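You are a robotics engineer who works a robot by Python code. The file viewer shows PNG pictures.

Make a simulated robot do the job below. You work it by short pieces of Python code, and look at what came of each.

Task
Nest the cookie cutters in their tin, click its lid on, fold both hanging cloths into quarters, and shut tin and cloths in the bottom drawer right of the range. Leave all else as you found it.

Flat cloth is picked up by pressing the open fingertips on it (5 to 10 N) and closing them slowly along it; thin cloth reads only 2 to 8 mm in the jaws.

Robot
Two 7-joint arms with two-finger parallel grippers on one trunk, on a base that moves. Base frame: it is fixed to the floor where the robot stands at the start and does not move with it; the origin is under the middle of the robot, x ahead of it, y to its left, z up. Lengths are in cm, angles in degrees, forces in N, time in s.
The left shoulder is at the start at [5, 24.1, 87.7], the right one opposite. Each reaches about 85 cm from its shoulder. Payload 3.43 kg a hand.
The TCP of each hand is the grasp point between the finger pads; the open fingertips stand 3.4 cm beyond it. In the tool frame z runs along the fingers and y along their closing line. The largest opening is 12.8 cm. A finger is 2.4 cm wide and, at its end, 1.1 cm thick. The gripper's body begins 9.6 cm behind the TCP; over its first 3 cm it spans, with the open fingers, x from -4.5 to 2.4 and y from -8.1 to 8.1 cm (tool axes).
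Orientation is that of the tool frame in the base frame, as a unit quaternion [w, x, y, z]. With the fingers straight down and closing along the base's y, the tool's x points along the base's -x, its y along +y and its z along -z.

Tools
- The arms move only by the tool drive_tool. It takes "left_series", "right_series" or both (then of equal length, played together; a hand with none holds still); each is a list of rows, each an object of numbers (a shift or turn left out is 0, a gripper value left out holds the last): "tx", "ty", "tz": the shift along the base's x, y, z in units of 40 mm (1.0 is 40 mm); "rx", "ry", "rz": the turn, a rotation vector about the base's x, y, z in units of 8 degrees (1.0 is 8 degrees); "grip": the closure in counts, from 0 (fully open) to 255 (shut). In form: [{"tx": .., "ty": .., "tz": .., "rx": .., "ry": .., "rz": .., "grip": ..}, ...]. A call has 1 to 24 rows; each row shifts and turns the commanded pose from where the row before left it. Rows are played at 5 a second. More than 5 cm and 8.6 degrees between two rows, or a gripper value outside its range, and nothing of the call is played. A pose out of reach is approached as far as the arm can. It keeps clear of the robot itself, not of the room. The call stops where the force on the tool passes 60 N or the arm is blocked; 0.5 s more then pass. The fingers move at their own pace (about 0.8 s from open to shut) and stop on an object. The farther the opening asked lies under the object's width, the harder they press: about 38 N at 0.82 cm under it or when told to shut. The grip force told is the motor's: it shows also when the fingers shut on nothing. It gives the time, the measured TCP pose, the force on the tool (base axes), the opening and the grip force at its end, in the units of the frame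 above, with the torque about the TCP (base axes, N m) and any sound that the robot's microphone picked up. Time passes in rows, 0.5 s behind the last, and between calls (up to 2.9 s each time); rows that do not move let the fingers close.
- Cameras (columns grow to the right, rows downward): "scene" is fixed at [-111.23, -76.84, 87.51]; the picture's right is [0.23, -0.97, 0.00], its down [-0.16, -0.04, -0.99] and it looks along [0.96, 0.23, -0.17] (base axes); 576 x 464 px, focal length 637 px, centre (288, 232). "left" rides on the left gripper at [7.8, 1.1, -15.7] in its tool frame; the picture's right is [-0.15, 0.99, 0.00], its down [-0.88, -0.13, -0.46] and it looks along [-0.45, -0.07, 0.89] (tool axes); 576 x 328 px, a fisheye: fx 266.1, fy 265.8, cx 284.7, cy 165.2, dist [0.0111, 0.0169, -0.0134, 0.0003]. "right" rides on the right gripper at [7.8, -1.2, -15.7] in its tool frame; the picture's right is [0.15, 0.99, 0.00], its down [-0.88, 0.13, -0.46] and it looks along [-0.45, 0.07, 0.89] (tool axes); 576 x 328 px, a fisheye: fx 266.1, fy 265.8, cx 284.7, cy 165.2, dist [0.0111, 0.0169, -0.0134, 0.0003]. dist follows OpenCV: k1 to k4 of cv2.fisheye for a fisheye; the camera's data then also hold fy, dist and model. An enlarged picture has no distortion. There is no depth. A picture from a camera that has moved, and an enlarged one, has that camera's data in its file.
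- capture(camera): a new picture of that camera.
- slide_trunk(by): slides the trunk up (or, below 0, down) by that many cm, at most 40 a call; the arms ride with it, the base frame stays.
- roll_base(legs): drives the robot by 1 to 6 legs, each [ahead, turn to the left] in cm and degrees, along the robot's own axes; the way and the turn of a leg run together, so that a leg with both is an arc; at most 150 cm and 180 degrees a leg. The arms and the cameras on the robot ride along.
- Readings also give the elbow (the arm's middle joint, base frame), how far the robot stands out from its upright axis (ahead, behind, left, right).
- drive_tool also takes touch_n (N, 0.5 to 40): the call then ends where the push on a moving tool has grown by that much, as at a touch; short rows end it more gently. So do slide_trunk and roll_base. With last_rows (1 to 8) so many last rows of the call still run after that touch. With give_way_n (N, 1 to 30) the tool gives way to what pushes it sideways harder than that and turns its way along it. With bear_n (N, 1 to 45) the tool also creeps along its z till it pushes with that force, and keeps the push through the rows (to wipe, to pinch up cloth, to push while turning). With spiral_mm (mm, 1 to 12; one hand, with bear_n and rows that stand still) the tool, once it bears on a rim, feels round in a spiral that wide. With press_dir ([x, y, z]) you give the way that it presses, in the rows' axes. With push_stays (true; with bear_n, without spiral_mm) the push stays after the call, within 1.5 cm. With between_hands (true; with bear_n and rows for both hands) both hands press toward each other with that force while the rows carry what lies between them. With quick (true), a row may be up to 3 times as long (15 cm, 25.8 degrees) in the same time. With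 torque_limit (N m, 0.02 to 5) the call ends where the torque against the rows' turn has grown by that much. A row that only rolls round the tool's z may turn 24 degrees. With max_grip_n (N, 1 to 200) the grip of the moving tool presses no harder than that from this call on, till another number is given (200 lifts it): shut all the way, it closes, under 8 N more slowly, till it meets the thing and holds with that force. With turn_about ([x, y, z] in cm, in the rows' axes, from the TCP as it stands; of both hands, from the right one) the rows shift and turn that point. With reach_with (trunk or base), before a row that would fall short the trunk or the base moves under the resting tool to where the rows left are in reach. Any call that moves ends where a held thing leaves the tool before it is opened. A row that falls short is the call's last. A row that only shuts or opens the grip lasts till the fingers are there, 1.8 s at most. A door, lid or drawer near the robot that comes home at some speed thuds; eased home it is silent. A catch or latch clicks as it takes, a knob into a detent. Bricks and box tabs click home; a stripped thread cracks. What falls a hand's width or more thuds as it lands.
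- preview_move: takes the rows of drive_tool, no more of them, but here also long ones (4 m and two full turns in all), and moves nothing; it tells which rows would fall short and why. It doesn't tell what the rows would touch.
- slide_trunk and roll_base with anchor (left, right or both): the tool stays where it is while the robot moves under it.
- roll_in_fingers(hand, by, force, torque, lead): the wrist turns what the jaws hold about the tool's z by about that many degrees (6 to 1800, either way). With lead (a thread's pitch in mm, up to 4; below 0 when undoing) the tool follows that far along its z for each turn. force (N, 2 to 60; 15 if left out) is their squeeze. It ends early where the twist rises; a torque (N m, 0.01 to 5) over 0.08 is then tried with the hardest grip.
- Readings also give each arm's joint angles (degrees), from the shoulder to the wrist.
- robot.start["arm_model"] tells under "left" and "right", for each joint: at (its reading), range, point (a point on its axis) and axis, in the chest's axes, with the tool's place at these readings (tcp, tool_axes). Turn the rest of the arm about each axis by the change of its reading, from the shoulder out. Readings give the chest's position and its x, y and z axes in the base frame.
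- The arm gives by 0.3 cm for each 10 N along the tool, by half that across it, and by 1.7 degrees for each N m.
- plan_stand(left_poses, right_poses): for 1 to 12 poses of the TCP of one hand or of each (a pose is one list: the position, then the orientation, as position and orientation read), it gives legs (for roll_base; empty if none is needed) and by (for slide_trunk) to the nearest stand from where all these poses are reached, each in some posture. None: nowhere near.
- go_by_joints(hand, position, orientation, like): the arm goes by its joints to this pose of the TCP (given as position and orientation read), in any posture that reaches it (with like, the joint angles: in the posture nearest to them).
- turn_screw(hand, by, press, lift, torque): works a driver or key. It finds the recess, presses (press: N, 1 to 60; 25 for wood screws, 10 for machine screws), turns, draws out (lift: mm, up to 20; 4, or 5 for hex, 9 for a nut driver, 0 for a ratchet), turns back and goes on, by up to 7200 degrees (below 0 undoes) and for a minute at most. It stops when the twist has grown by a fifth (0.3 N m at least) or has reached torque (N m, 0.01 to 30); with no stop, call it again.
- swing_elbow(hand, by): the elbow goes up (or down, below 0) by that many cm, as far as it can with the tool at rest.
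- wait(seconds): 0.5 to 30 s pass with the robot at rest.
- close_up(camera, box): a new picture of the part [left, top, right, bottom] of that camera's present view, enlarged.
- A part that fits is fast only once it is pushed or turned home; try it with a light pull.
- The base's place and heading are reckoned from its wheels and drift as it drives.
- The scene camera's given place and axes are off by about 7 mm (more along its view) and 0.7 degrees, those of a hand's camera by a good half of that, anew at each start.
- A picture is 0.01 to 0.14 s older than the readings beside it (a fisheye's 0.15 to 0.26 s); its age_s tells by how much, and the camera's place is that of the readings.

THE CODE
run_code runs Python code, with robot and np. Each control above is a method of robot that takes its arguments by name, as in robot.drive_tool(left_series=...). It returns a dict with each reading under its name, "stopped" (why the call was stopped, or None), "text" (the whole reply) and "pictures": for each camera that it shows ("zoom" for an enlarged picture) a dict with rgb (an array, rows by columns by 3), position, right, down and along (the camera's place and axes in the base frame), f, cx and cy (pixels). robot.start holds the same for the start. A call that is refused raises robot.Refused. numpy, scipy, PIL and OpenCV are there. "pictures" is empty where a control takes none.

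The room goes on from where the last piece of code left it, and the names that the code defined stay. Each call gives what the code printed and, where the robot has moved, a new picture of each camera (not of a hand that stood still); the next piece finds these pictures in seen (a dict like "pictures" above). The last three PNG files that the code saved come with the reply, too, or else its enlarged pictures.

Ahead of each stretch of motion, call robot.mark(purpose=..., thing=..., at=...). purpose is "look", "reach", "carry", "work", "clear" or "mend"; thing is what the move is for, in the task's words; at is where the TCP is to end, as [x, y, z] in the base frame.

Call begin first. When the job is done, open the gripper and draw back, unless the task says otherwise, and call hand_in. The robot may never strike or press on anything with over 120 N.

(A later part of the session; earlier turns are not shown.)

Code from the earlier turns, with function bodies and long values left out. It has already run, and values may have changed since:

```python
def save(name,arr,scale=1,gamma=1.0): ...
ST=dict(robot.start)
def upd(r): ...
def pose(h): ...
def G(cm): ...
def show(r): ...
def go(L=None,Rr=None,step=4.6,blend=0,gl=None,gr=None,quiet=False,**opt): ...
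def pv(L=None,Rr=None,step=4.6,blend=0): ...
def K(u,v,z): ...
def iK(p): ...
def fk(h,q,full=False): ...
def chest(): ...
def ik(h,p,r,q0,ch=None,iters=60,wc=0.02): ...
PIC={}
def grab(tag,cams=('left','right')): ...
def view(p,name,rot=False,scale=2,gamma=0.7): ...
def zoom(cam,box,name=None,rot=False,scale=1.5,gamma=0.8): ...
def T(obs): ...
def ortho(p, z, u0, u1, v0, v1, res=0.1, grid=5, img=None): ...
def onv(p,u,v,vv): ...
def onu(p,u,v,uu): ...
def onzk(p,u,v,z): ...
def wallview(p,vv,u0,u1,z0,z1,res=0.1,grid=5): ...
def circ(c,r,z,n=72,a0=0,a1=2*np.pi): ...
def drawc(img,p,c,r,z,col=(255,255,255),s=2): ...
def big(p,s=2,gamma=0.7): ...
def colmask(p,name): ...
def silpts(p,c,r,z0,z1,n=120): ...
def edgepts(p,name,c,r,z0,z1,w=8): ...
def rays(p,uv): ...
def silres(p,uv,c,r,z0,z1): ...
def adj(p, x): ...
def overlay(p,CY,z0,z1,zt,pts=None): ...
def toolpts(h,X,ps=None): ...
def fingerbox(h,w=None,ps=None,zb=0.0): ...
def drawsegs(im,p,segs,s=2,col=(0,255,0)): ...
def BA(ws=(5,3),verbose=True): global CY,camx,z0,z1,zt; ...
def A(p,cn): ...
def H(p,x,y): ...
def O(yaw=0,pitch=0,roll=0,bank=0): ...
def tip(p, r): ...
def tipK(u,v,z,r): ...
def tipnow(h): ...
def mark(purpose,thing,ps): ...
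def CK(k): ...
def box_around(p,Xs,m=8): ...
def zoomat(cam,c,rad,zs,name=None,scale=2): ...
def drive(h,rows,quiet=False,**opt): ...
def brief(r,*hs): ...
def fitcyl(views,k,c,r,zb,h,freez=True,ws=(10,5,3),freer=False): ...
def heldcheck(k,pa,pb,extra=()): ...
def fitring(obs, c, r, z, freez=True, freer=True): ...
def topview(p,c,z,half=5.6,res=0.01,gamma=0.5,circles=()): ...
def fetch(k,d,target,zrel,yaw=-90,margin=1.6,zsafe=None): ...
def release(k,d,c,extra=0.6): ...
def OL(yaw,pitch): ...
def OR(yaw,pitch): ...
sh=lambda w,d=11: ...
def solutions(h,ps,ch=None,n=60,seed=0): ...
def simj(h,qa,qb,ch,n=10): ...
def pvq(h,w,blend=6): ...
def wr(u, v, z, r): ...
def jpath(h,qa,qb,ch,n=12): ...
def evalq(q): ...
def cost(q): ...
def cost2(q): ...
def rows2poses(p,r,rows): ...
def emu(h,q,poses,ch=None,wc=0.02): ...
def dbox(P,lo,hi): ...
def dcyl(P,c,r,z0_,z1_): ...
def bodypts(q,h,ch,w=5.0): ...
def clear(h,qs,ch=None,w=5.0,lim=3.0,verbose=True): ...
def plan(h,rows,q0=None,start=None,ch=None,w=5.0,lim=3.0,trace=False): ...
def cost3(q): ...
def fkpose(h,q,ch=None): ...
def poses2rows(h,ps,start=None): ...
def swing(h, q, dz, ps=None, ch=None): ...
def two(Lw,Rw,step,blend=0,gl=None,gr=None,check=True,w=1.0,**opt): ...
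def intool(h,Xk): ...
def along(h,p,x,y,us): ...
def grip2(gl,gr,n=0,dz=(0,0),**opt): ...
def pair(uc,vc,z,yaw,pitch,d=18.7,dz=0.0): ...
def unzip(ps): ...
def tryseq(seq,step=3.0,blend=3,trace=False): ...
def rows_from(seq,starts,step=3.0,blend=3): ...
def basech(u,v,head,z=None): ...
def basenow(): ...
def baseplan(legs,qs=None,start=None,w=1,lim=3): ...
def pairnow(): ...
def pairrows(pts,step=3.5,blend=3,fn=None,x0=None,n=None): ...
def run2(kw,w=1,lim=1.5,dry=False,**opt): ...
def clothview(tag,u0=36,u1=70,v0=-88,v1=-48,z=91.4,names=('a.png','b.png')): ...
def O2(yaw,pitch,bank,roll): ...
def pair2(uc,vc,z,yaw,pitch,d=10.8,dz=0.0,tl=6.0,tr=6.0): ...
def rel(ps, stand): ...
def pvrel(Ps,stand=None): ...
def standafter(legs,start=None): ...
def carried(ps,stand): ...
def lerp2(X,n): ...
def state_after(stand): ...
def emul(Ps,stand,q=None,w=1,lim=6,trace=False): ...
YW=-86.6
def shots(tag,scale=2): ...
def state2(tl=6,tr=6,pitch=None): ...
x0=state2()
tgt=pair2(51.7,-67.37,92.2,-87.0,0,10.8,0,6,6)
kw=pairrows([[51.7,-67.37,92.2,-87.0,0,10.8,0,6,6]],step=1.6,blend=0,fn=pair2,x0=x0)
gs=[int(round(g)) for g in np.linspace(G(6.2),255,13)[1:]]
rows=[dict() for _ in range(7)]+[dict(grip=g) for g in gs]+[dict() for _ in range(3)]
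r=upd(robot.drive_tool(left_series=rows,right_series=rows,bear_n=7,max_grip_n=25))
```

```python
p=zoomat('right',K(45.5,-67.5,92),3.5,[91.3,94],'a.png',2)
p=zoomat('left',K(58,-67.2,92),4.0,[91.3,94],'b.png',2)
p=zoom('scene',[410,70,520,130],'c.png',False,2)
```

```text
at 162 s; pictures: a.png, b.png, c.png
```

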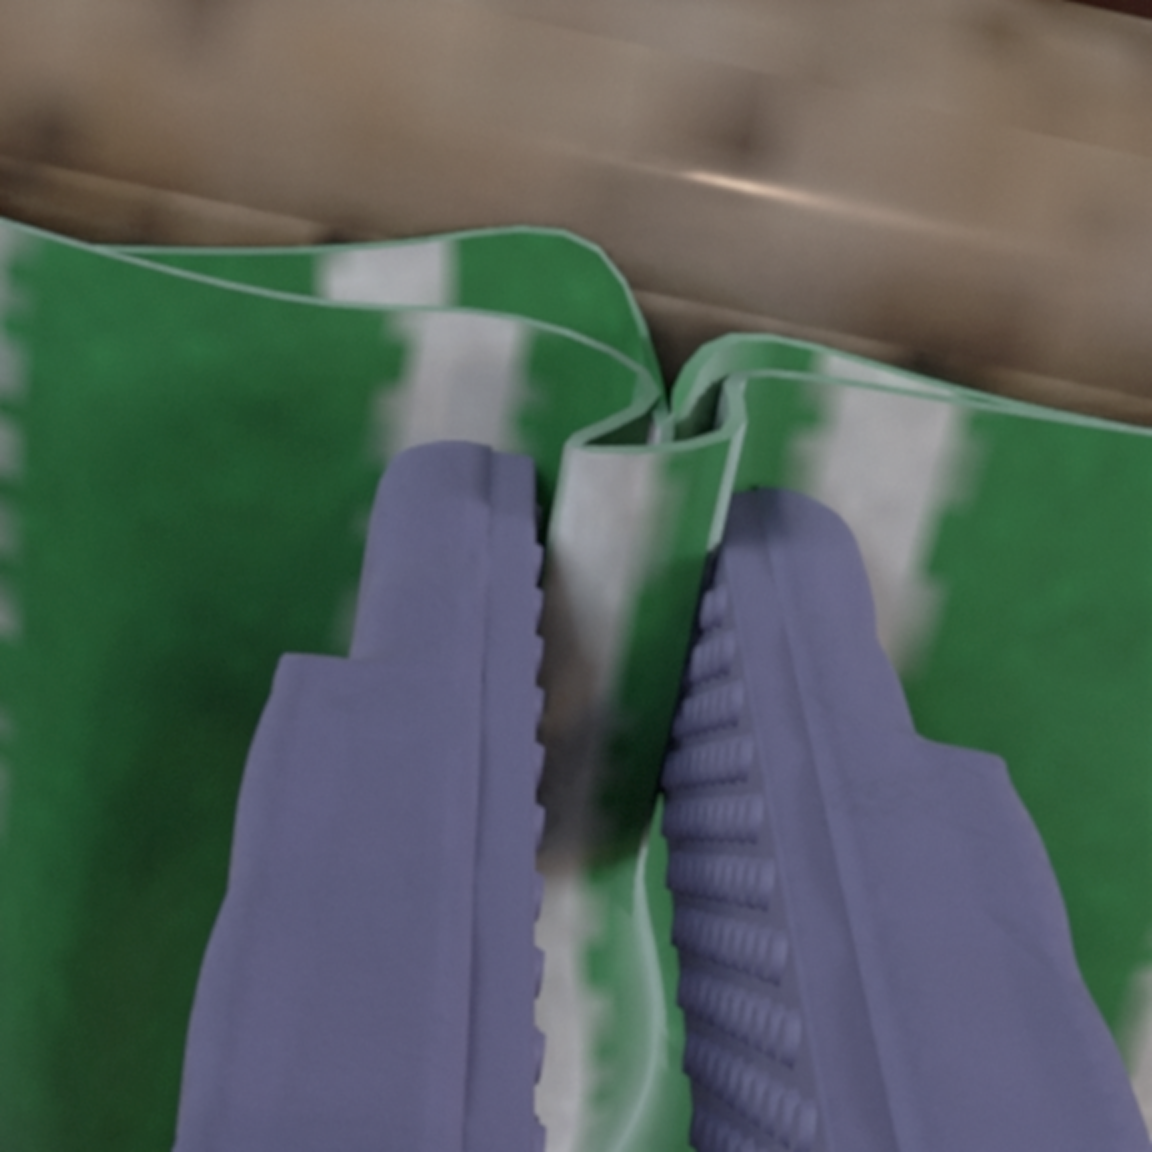

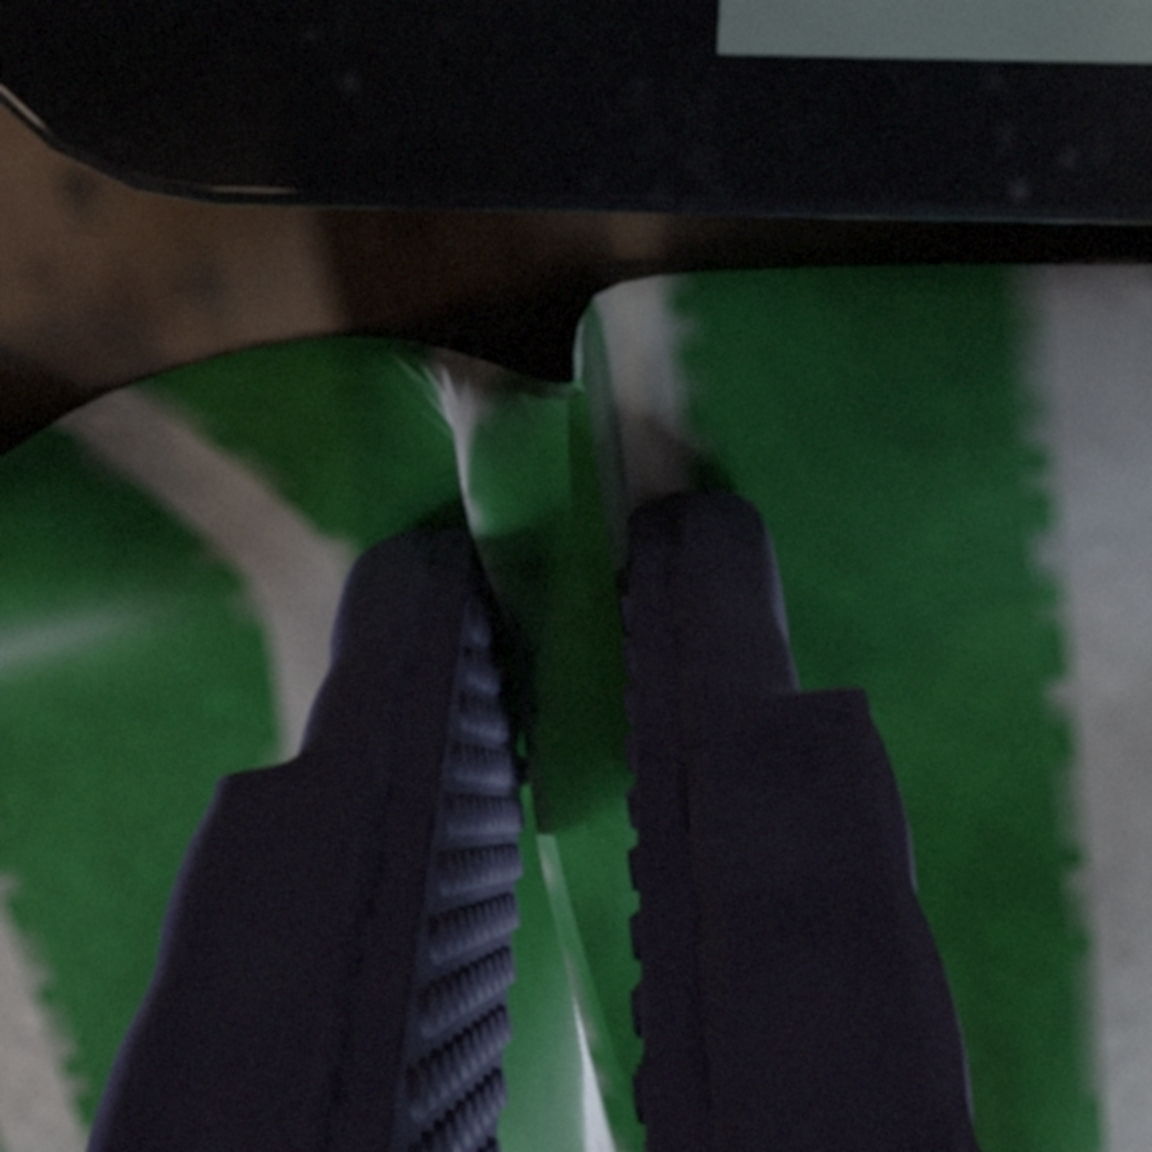

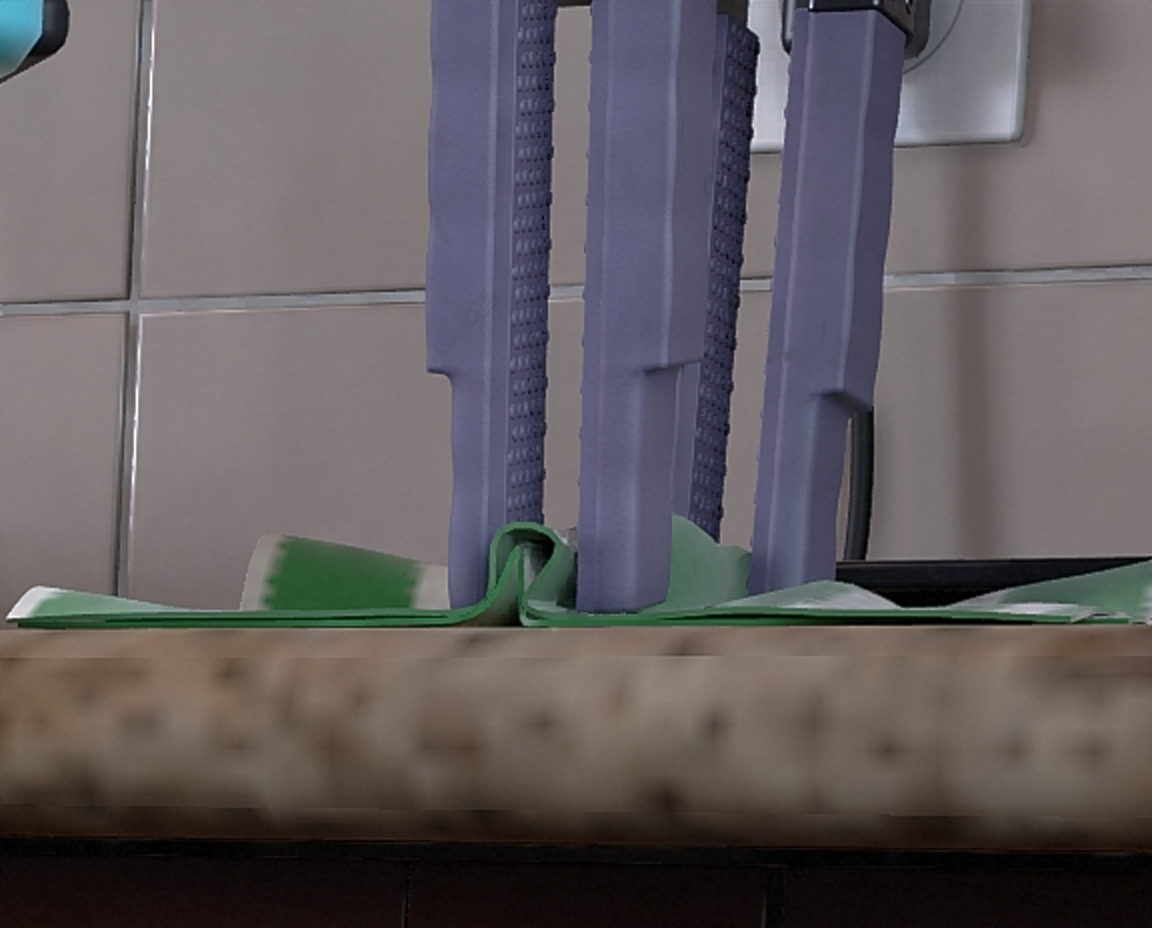

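```python
tgt=pair2(51.7,-67.37,105.5,-87.0,0,10.8,0,6,6)
mark('work','green cloth',tgt[1])
rows=[dict(grip=255),dict(),dict(),dict(tz=0.08),dict(tz=0.16),dict(tz=0.24),dict(tz=0.24),dict(tz=0.2),dict(tz=0.1)]
r=upd(robot.drive_tool(left_series=rows,right_series=rows,max_grip_n=200)); brief(r)
p=zoomat('right',K(46,-67.5,94),7,[91.3,96],'a.png',2)
p=zoom('scene',[410,60,530,130],'c.png',False,2)
```

```text
t 164.3 stopped: None {}
  left tip [ 56.95 -67.13  95.16] F [-2.2, -0.8, 0.1] T [0.52, 0.19, -0.1] open 0.32 gf 38.1 elb [ 51. -39. 129.] j [104, 22, -114, 79, 114, -76, -103]
  right tip [ 46.48 -67.63  95.19] F [5.3, 0.0, -0.1] T [-0.2, 0.27, 0.07] open 0.36 gf 36.3 elb [ 28. -93. 117.] j [79, 4, -80, 93, 74, -97, 58]
   {'stops so far': 1}
at 164 s; pictures: scene, right, left, a.png, c.png
```

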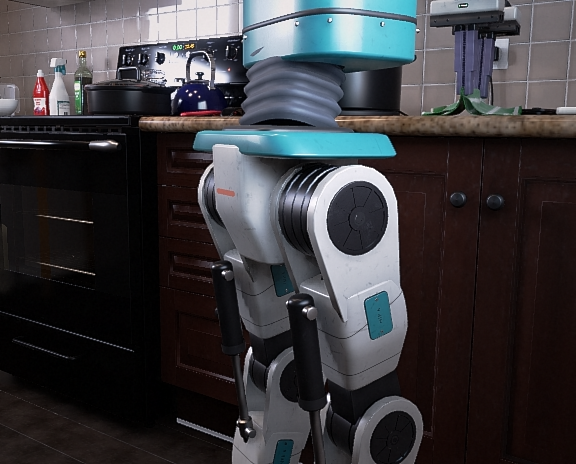

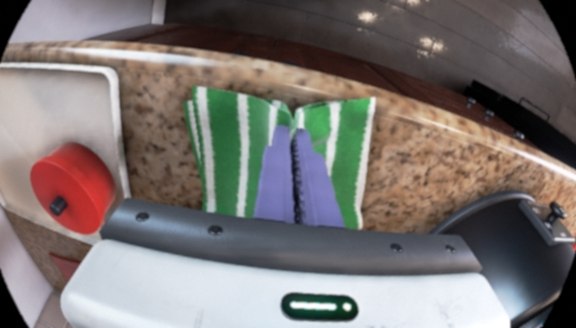

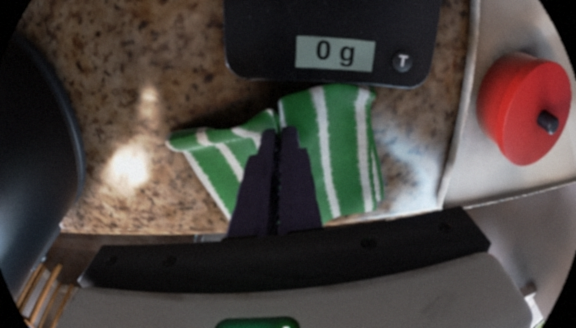

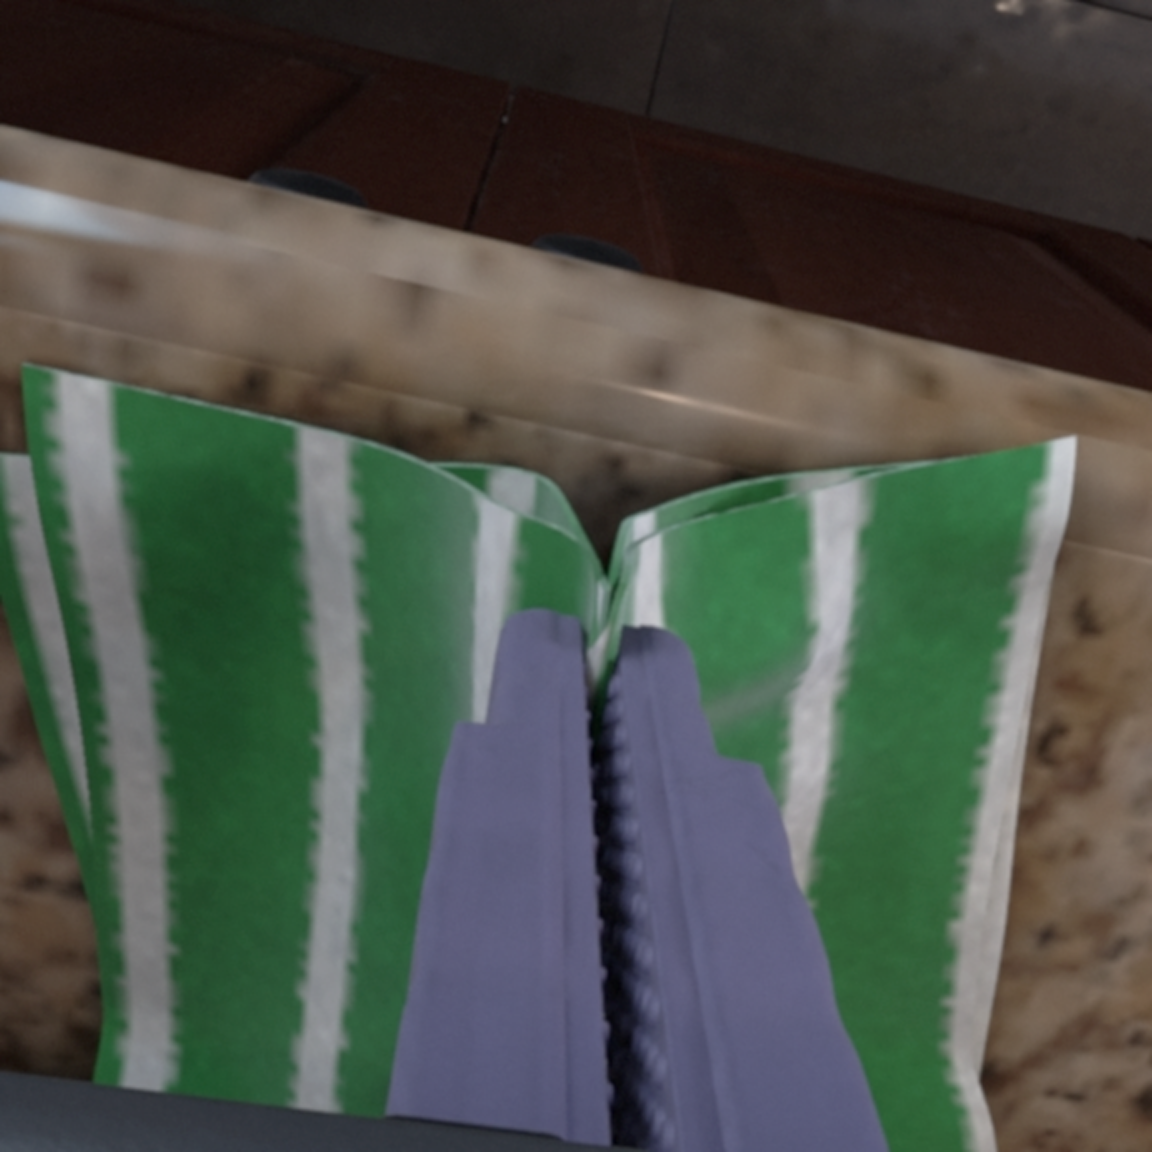

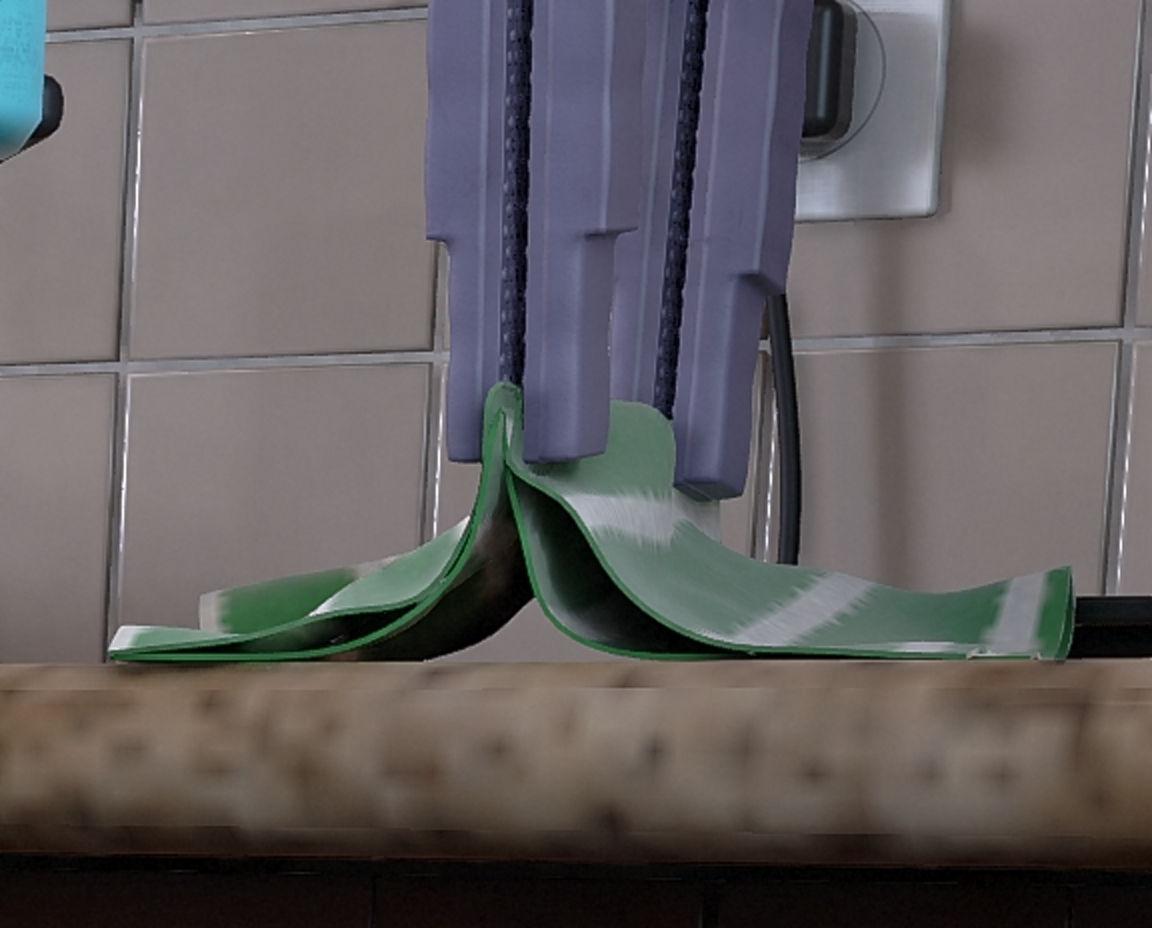

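```python
x0=state2(); print(np.round(x0,2))
tgt=pair2(52.0,-52.5,104.2,-88.0,-8,x0[5],0,6,6)
mark('work','green cloth',tgt[1])
kw=pairrows([[51.7,-67.3,104.5,-87.0,0,x0[5]-0.1,0,6,6],[52.0,-52.5,104.2,-88.0,-8,x0[5]-0.1,0,6,6]],step=2.4,blend=4,fn=pair2,x0=x0)
print(len(kw['left_series']))
r=run2(kw,lim=4)
shots('g4')
p=zoom('scene',[380,30,520,130],'c.png',False,2)
```

```text
[ 51.72 -67.38  95.17 -87.29   0.05  10.48  -0.03   6.     6.  ]
12
left 12 rows; max err 0.0 0.0 end q [ 116.   42. -112.   93.  113.  -95. -106.] elbow [ 49. -28. 133.]
   left close: {}
right 12 rows; max err 0.0 0.0 end q [ 93. -16. -77.  77.  87. -93.  66.] elbow [ 31. -83. 124.]
   right close: {}
  -> every row is in reach
t 167.2 stopped: None {}
  left tip [ 57.14 -52.32 104.24] F [-3.0, -1.6, -0.1] T [0.29, 0.02, 0.07] open 0.32 gf 38.1 elb [ 48. -28. 134.] j [119, 41, -117, 93, 115, -92, -107]
  right tip [ 46.76 -52.73 104.23] F [3.8, 0.0, -0.2] T [-0.19, 0.0, 0.09] open 0.36 gf 36.2 elb [ 31. -83. 123.] j [90, -17, -75, 77, 84, -96, 66]
   {'stops so far': 1}
at 168 s; pictures: scene, right, left, a.png, b.png, c.png
```

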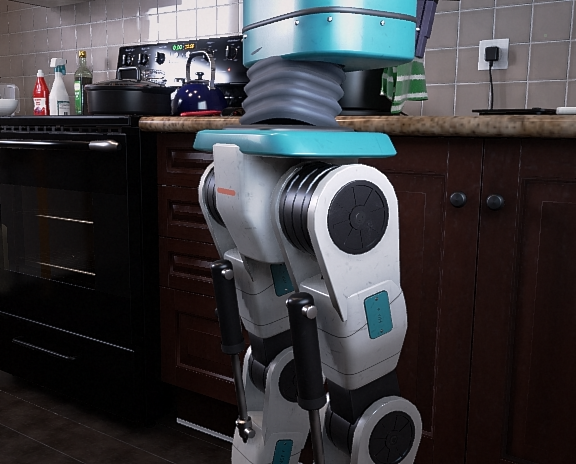

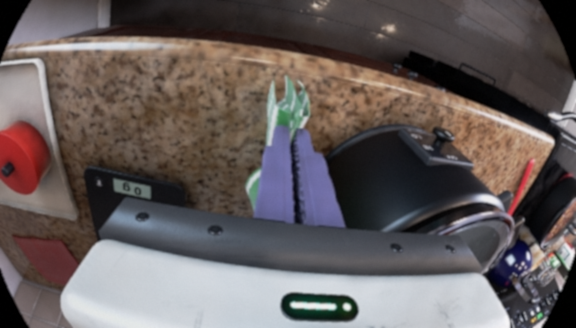

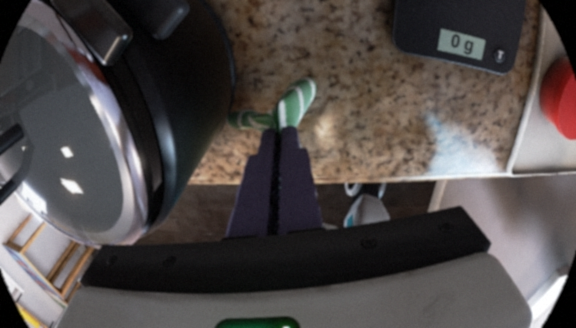

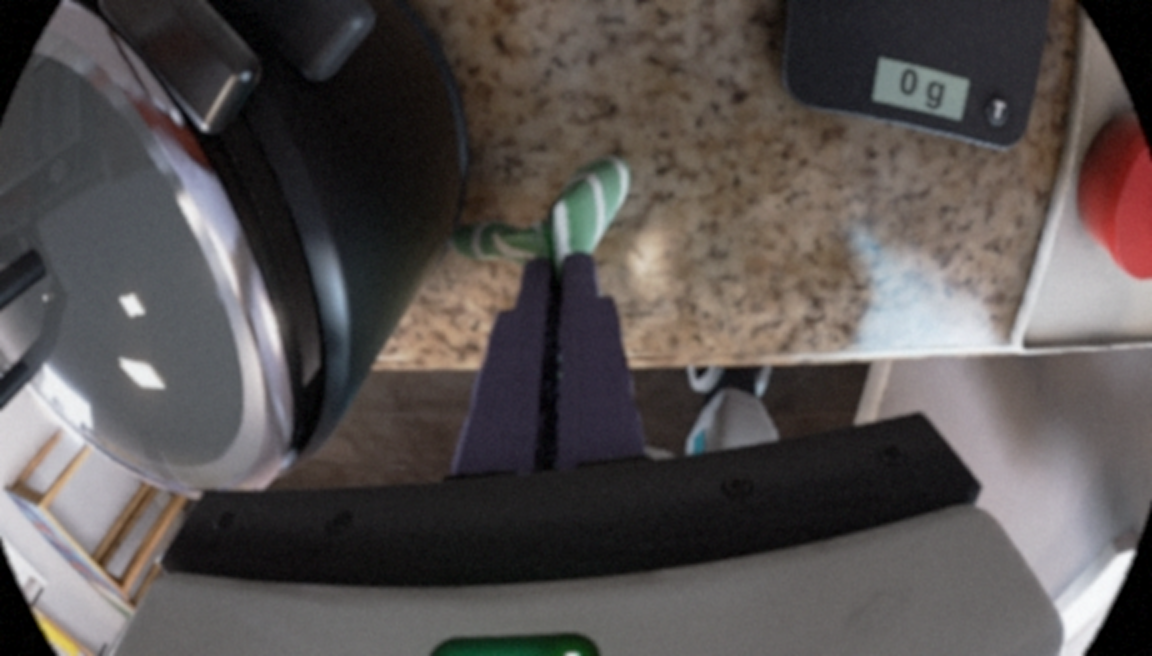

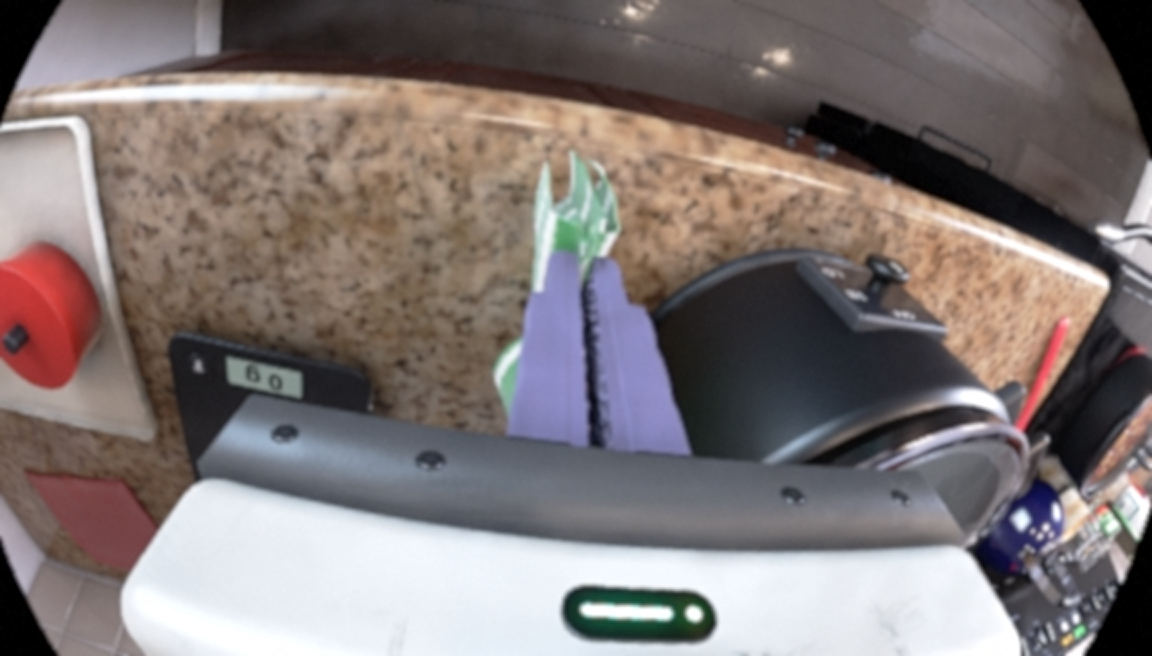

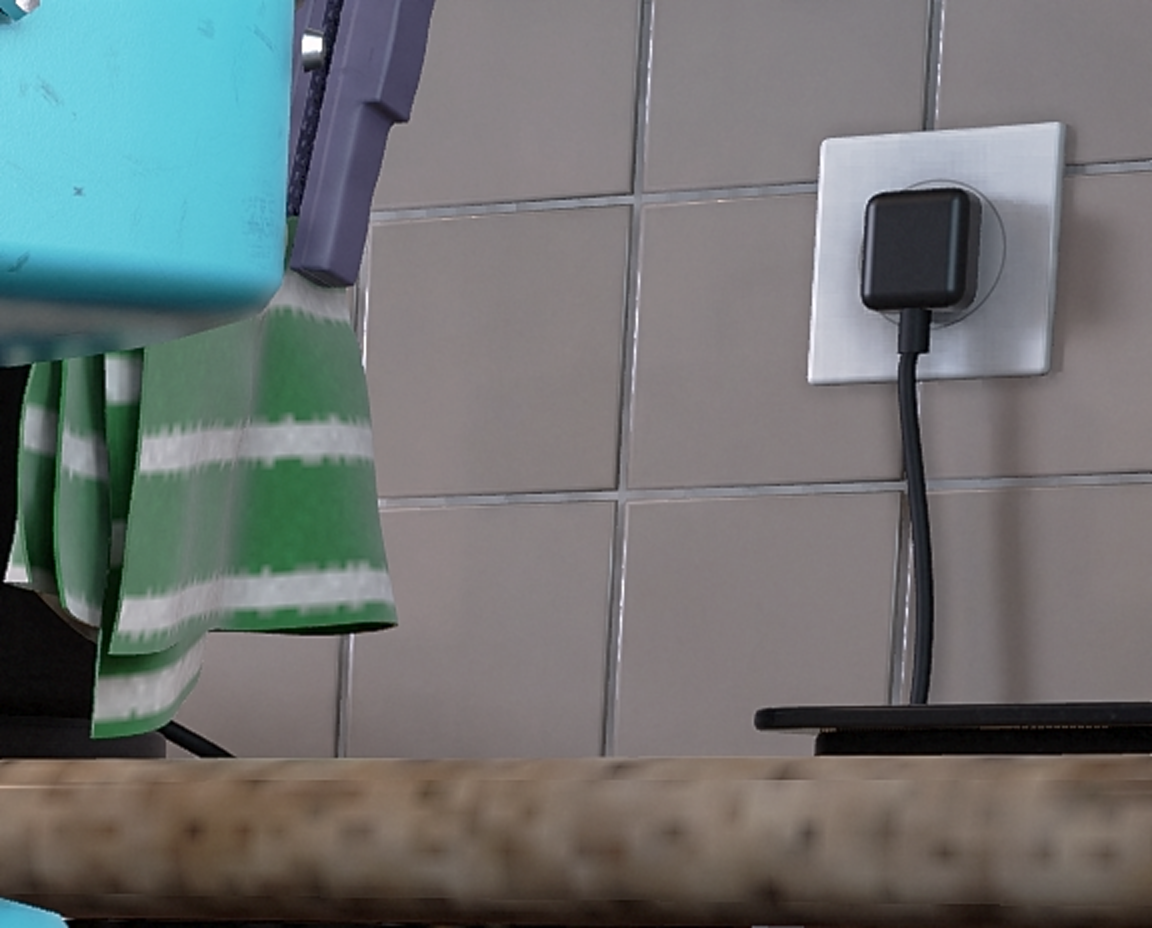

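```python
pS=p; pL=A(PIC['g4Lf'],'L'); pR=A(PIC['g4Rf'],'R')
print('right flare',T([H(pL,620,168),H(pR,497,372)]))
print('left flare on z',[onzk(*H(pL,457,240),z).round(1) for z in(93,95,97)])
print('cooker base',[onzk(*H(pL,x,y),91.6).round(1) for x,y in((468,160),(455,90),(425,25),(460,215))],[onzk(*H(pR,x,y),91.6).round(1) for x,y in((660,308),(720,265),(790,250))])
print('near corners',[onzk(*H(pR,x,y),z).round(1) for x,y,z in((546,163,93.9),(573,152,91.8),(598,162,94.5),(618,230,95.7))])
p=zoomat('right',K(46,-52.5,98),7,[91.3,104],'a.png',2)
p=zoomat('left',K(59,-52.5,98),8,[91.3,104],'b.png',2)
```

```text
right flare (array([ 58.82, -54.57,  94.91]), [0.19, 0.19])
left flare on z [array([ 54.5, -43.9,  93. ]), array([ 55.4, -44.7,  95. ]), array([ 56.2, -45.5,  97. ])]
cooker base [array([ 59.2, -45.1,  91.6]), array([ 63.6, -45.1,  91.6]), array([ 67.7, -44. ,  91.6]), array([ 55.6, -43.9,  91.6])] [array([ 54.6, -43.7,  91.6]), array([ 50.6, -40.3,  91.6]), array([ 48.6, -35.2,  91.6])]
near corners [array([ 44.9, -53.7,  93.9]), array([ 44.5, -52. ,  91.8]), array([ 44.2, -50.9,  94.5]), array([ 47.6, -49.3,  95.7])]
at 168 s; pictures: a.png, b.png
```

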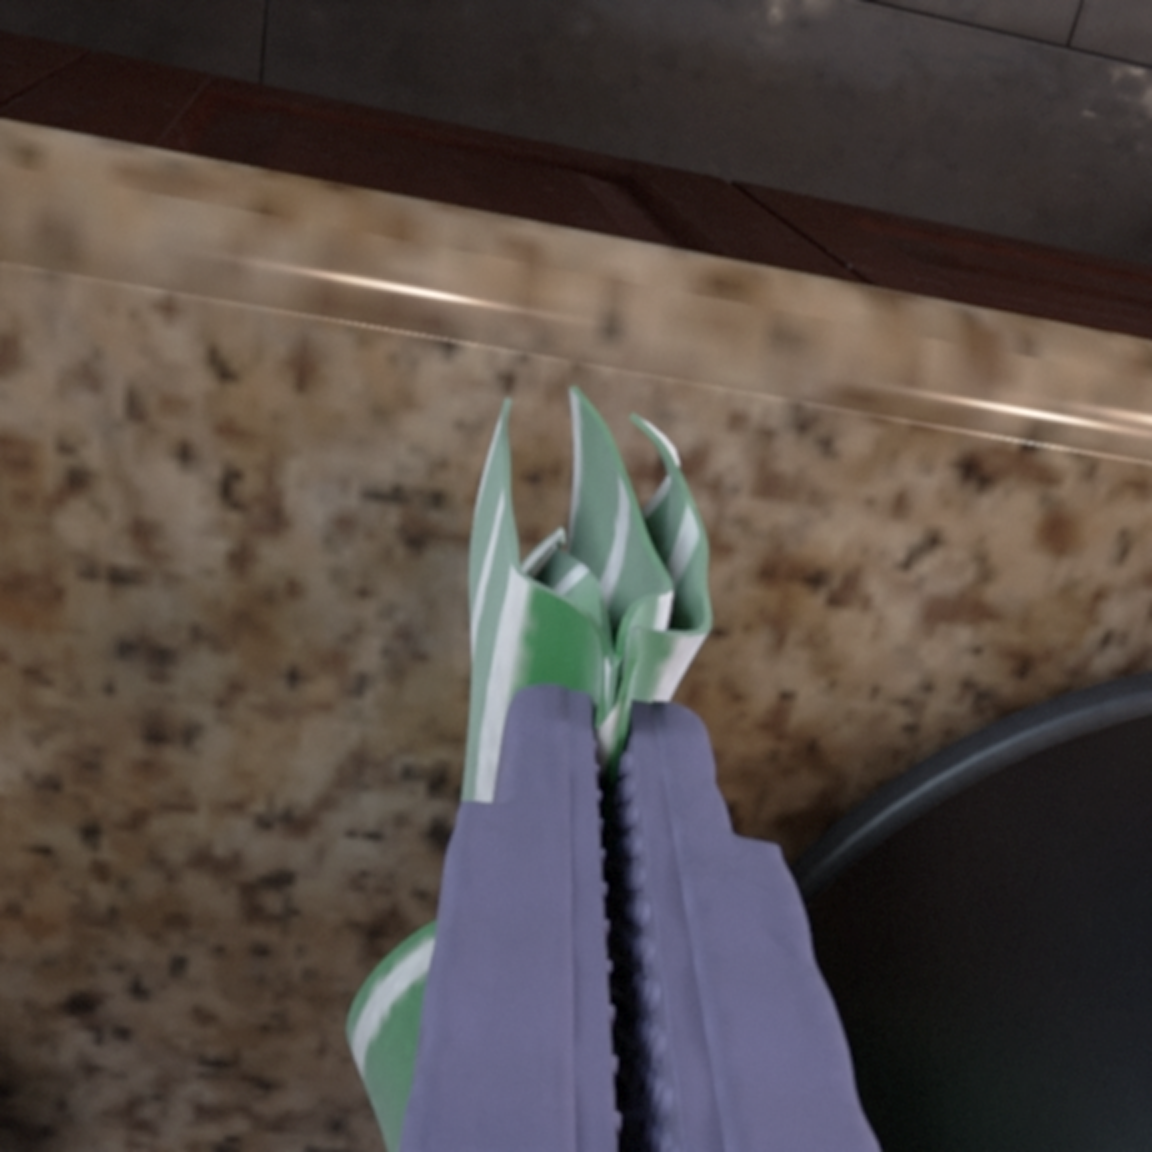

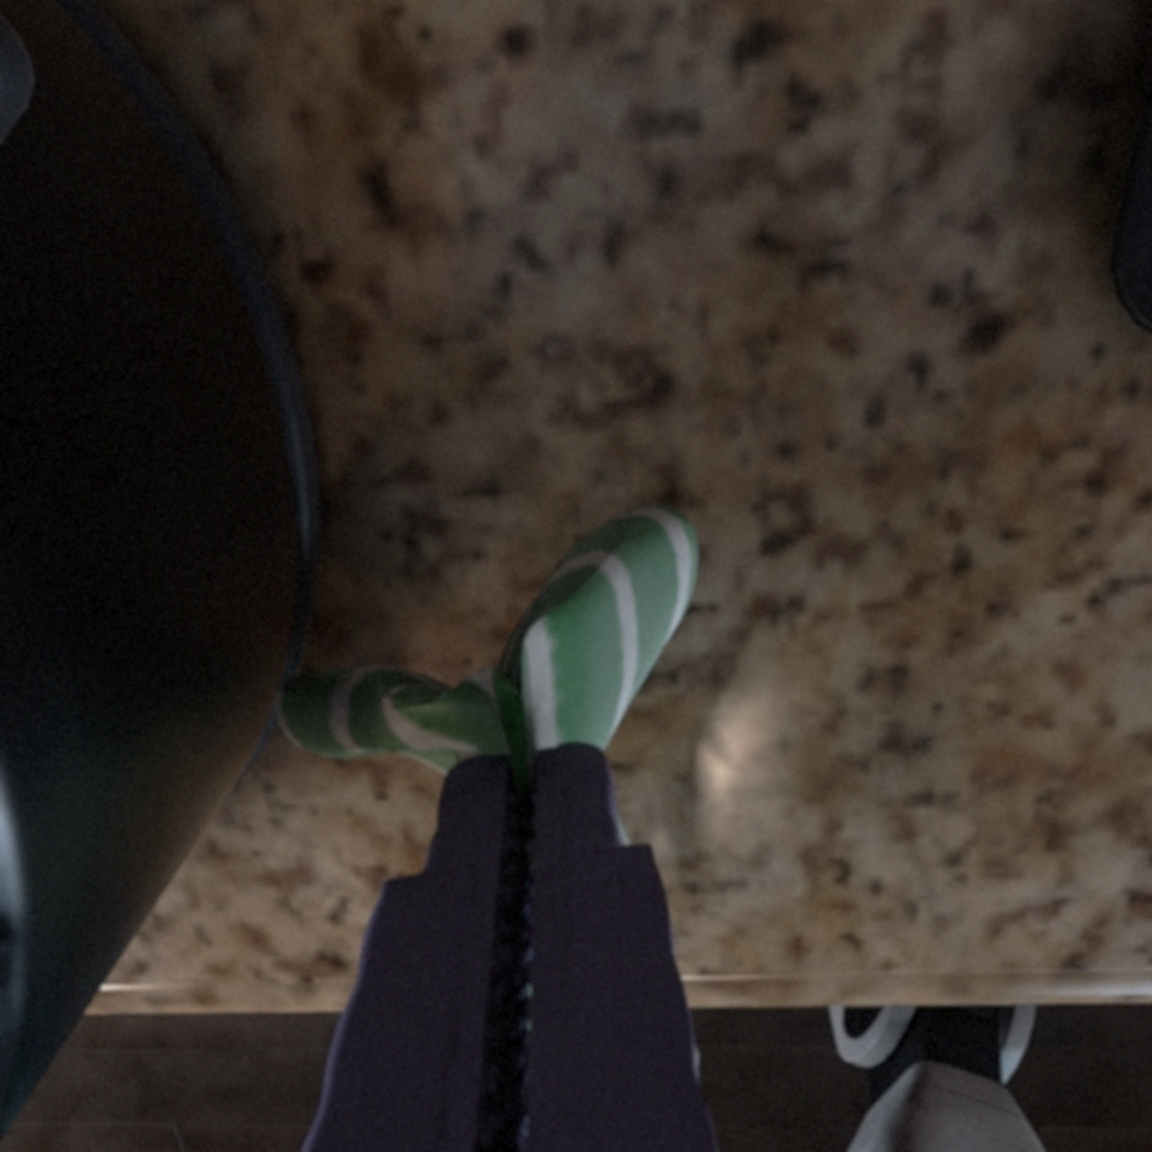

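```python
x0=state2(); print(np.round(x0,2)); d=x0[5]
tgt=pair2(52.3,-57.8,93.0,-89,-42,d,0,6,6)
mark('work','green cloth',tgt[1])
kw=pairrows([[52.3,-53.0,101.8,-89.0,-22,d,0,6,6],[52.3,-58.7,98.6,-89.0,-38,d,0,6,6]],step=2.2,blend=2,fn=pair2,x0=x0)
print(len(kw['left_series']))
r=run2(kw,lim=4)
p=zoomat('right',K(48,-53,95),10,[91.3,99],'a.png',2)
p=zoomat('left',K(56,-53,95),10,[91.3,99],'b.png',2)
p=zoom('scene',[360,50,480,130],'c.png',False,2)
```

```text
[ 51.95 -52.52 104.23 -87.71  -7.72  10.39   0.01   6.     6.  ]
10
left 10 rows; max err 0.0 0.0 end q [ 102.    4. -123.   56.  112. -110. -108.] elbow [ 48. -49. 128.]
   left close: {}
right 10 rows; max err 0.0 0.0 end q [ 68.  12. -69.  94.  89. -73.  51.] elbow [ 25. -96. 112.]
   right close: {}
  -> every row is in reach
t 170.3 stopped: None {}
  left tip [ 57.52 -58.61  98.56] F [-0.6, 1.0, -0.1] T [0.25, 0.41, 0.34] open 0.29 gf 37.9 elb [ 48. -49. 128.] j [103, 3, -124, 56, 113, -109, -109]
  right tip [ 47.11 -58.76  98.52] F [6.0, 0.8, -1.2] T [-0.19, 0.43, 0.37] open 0.36 gf 36.3 elb [ 24. -96. 111.] j [66, 12, -66, 94, 86, -75, 51]
   {'stops so far': 1}
at 170 s; pictures: scene, right, left, a.png, b.png, c.png
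```

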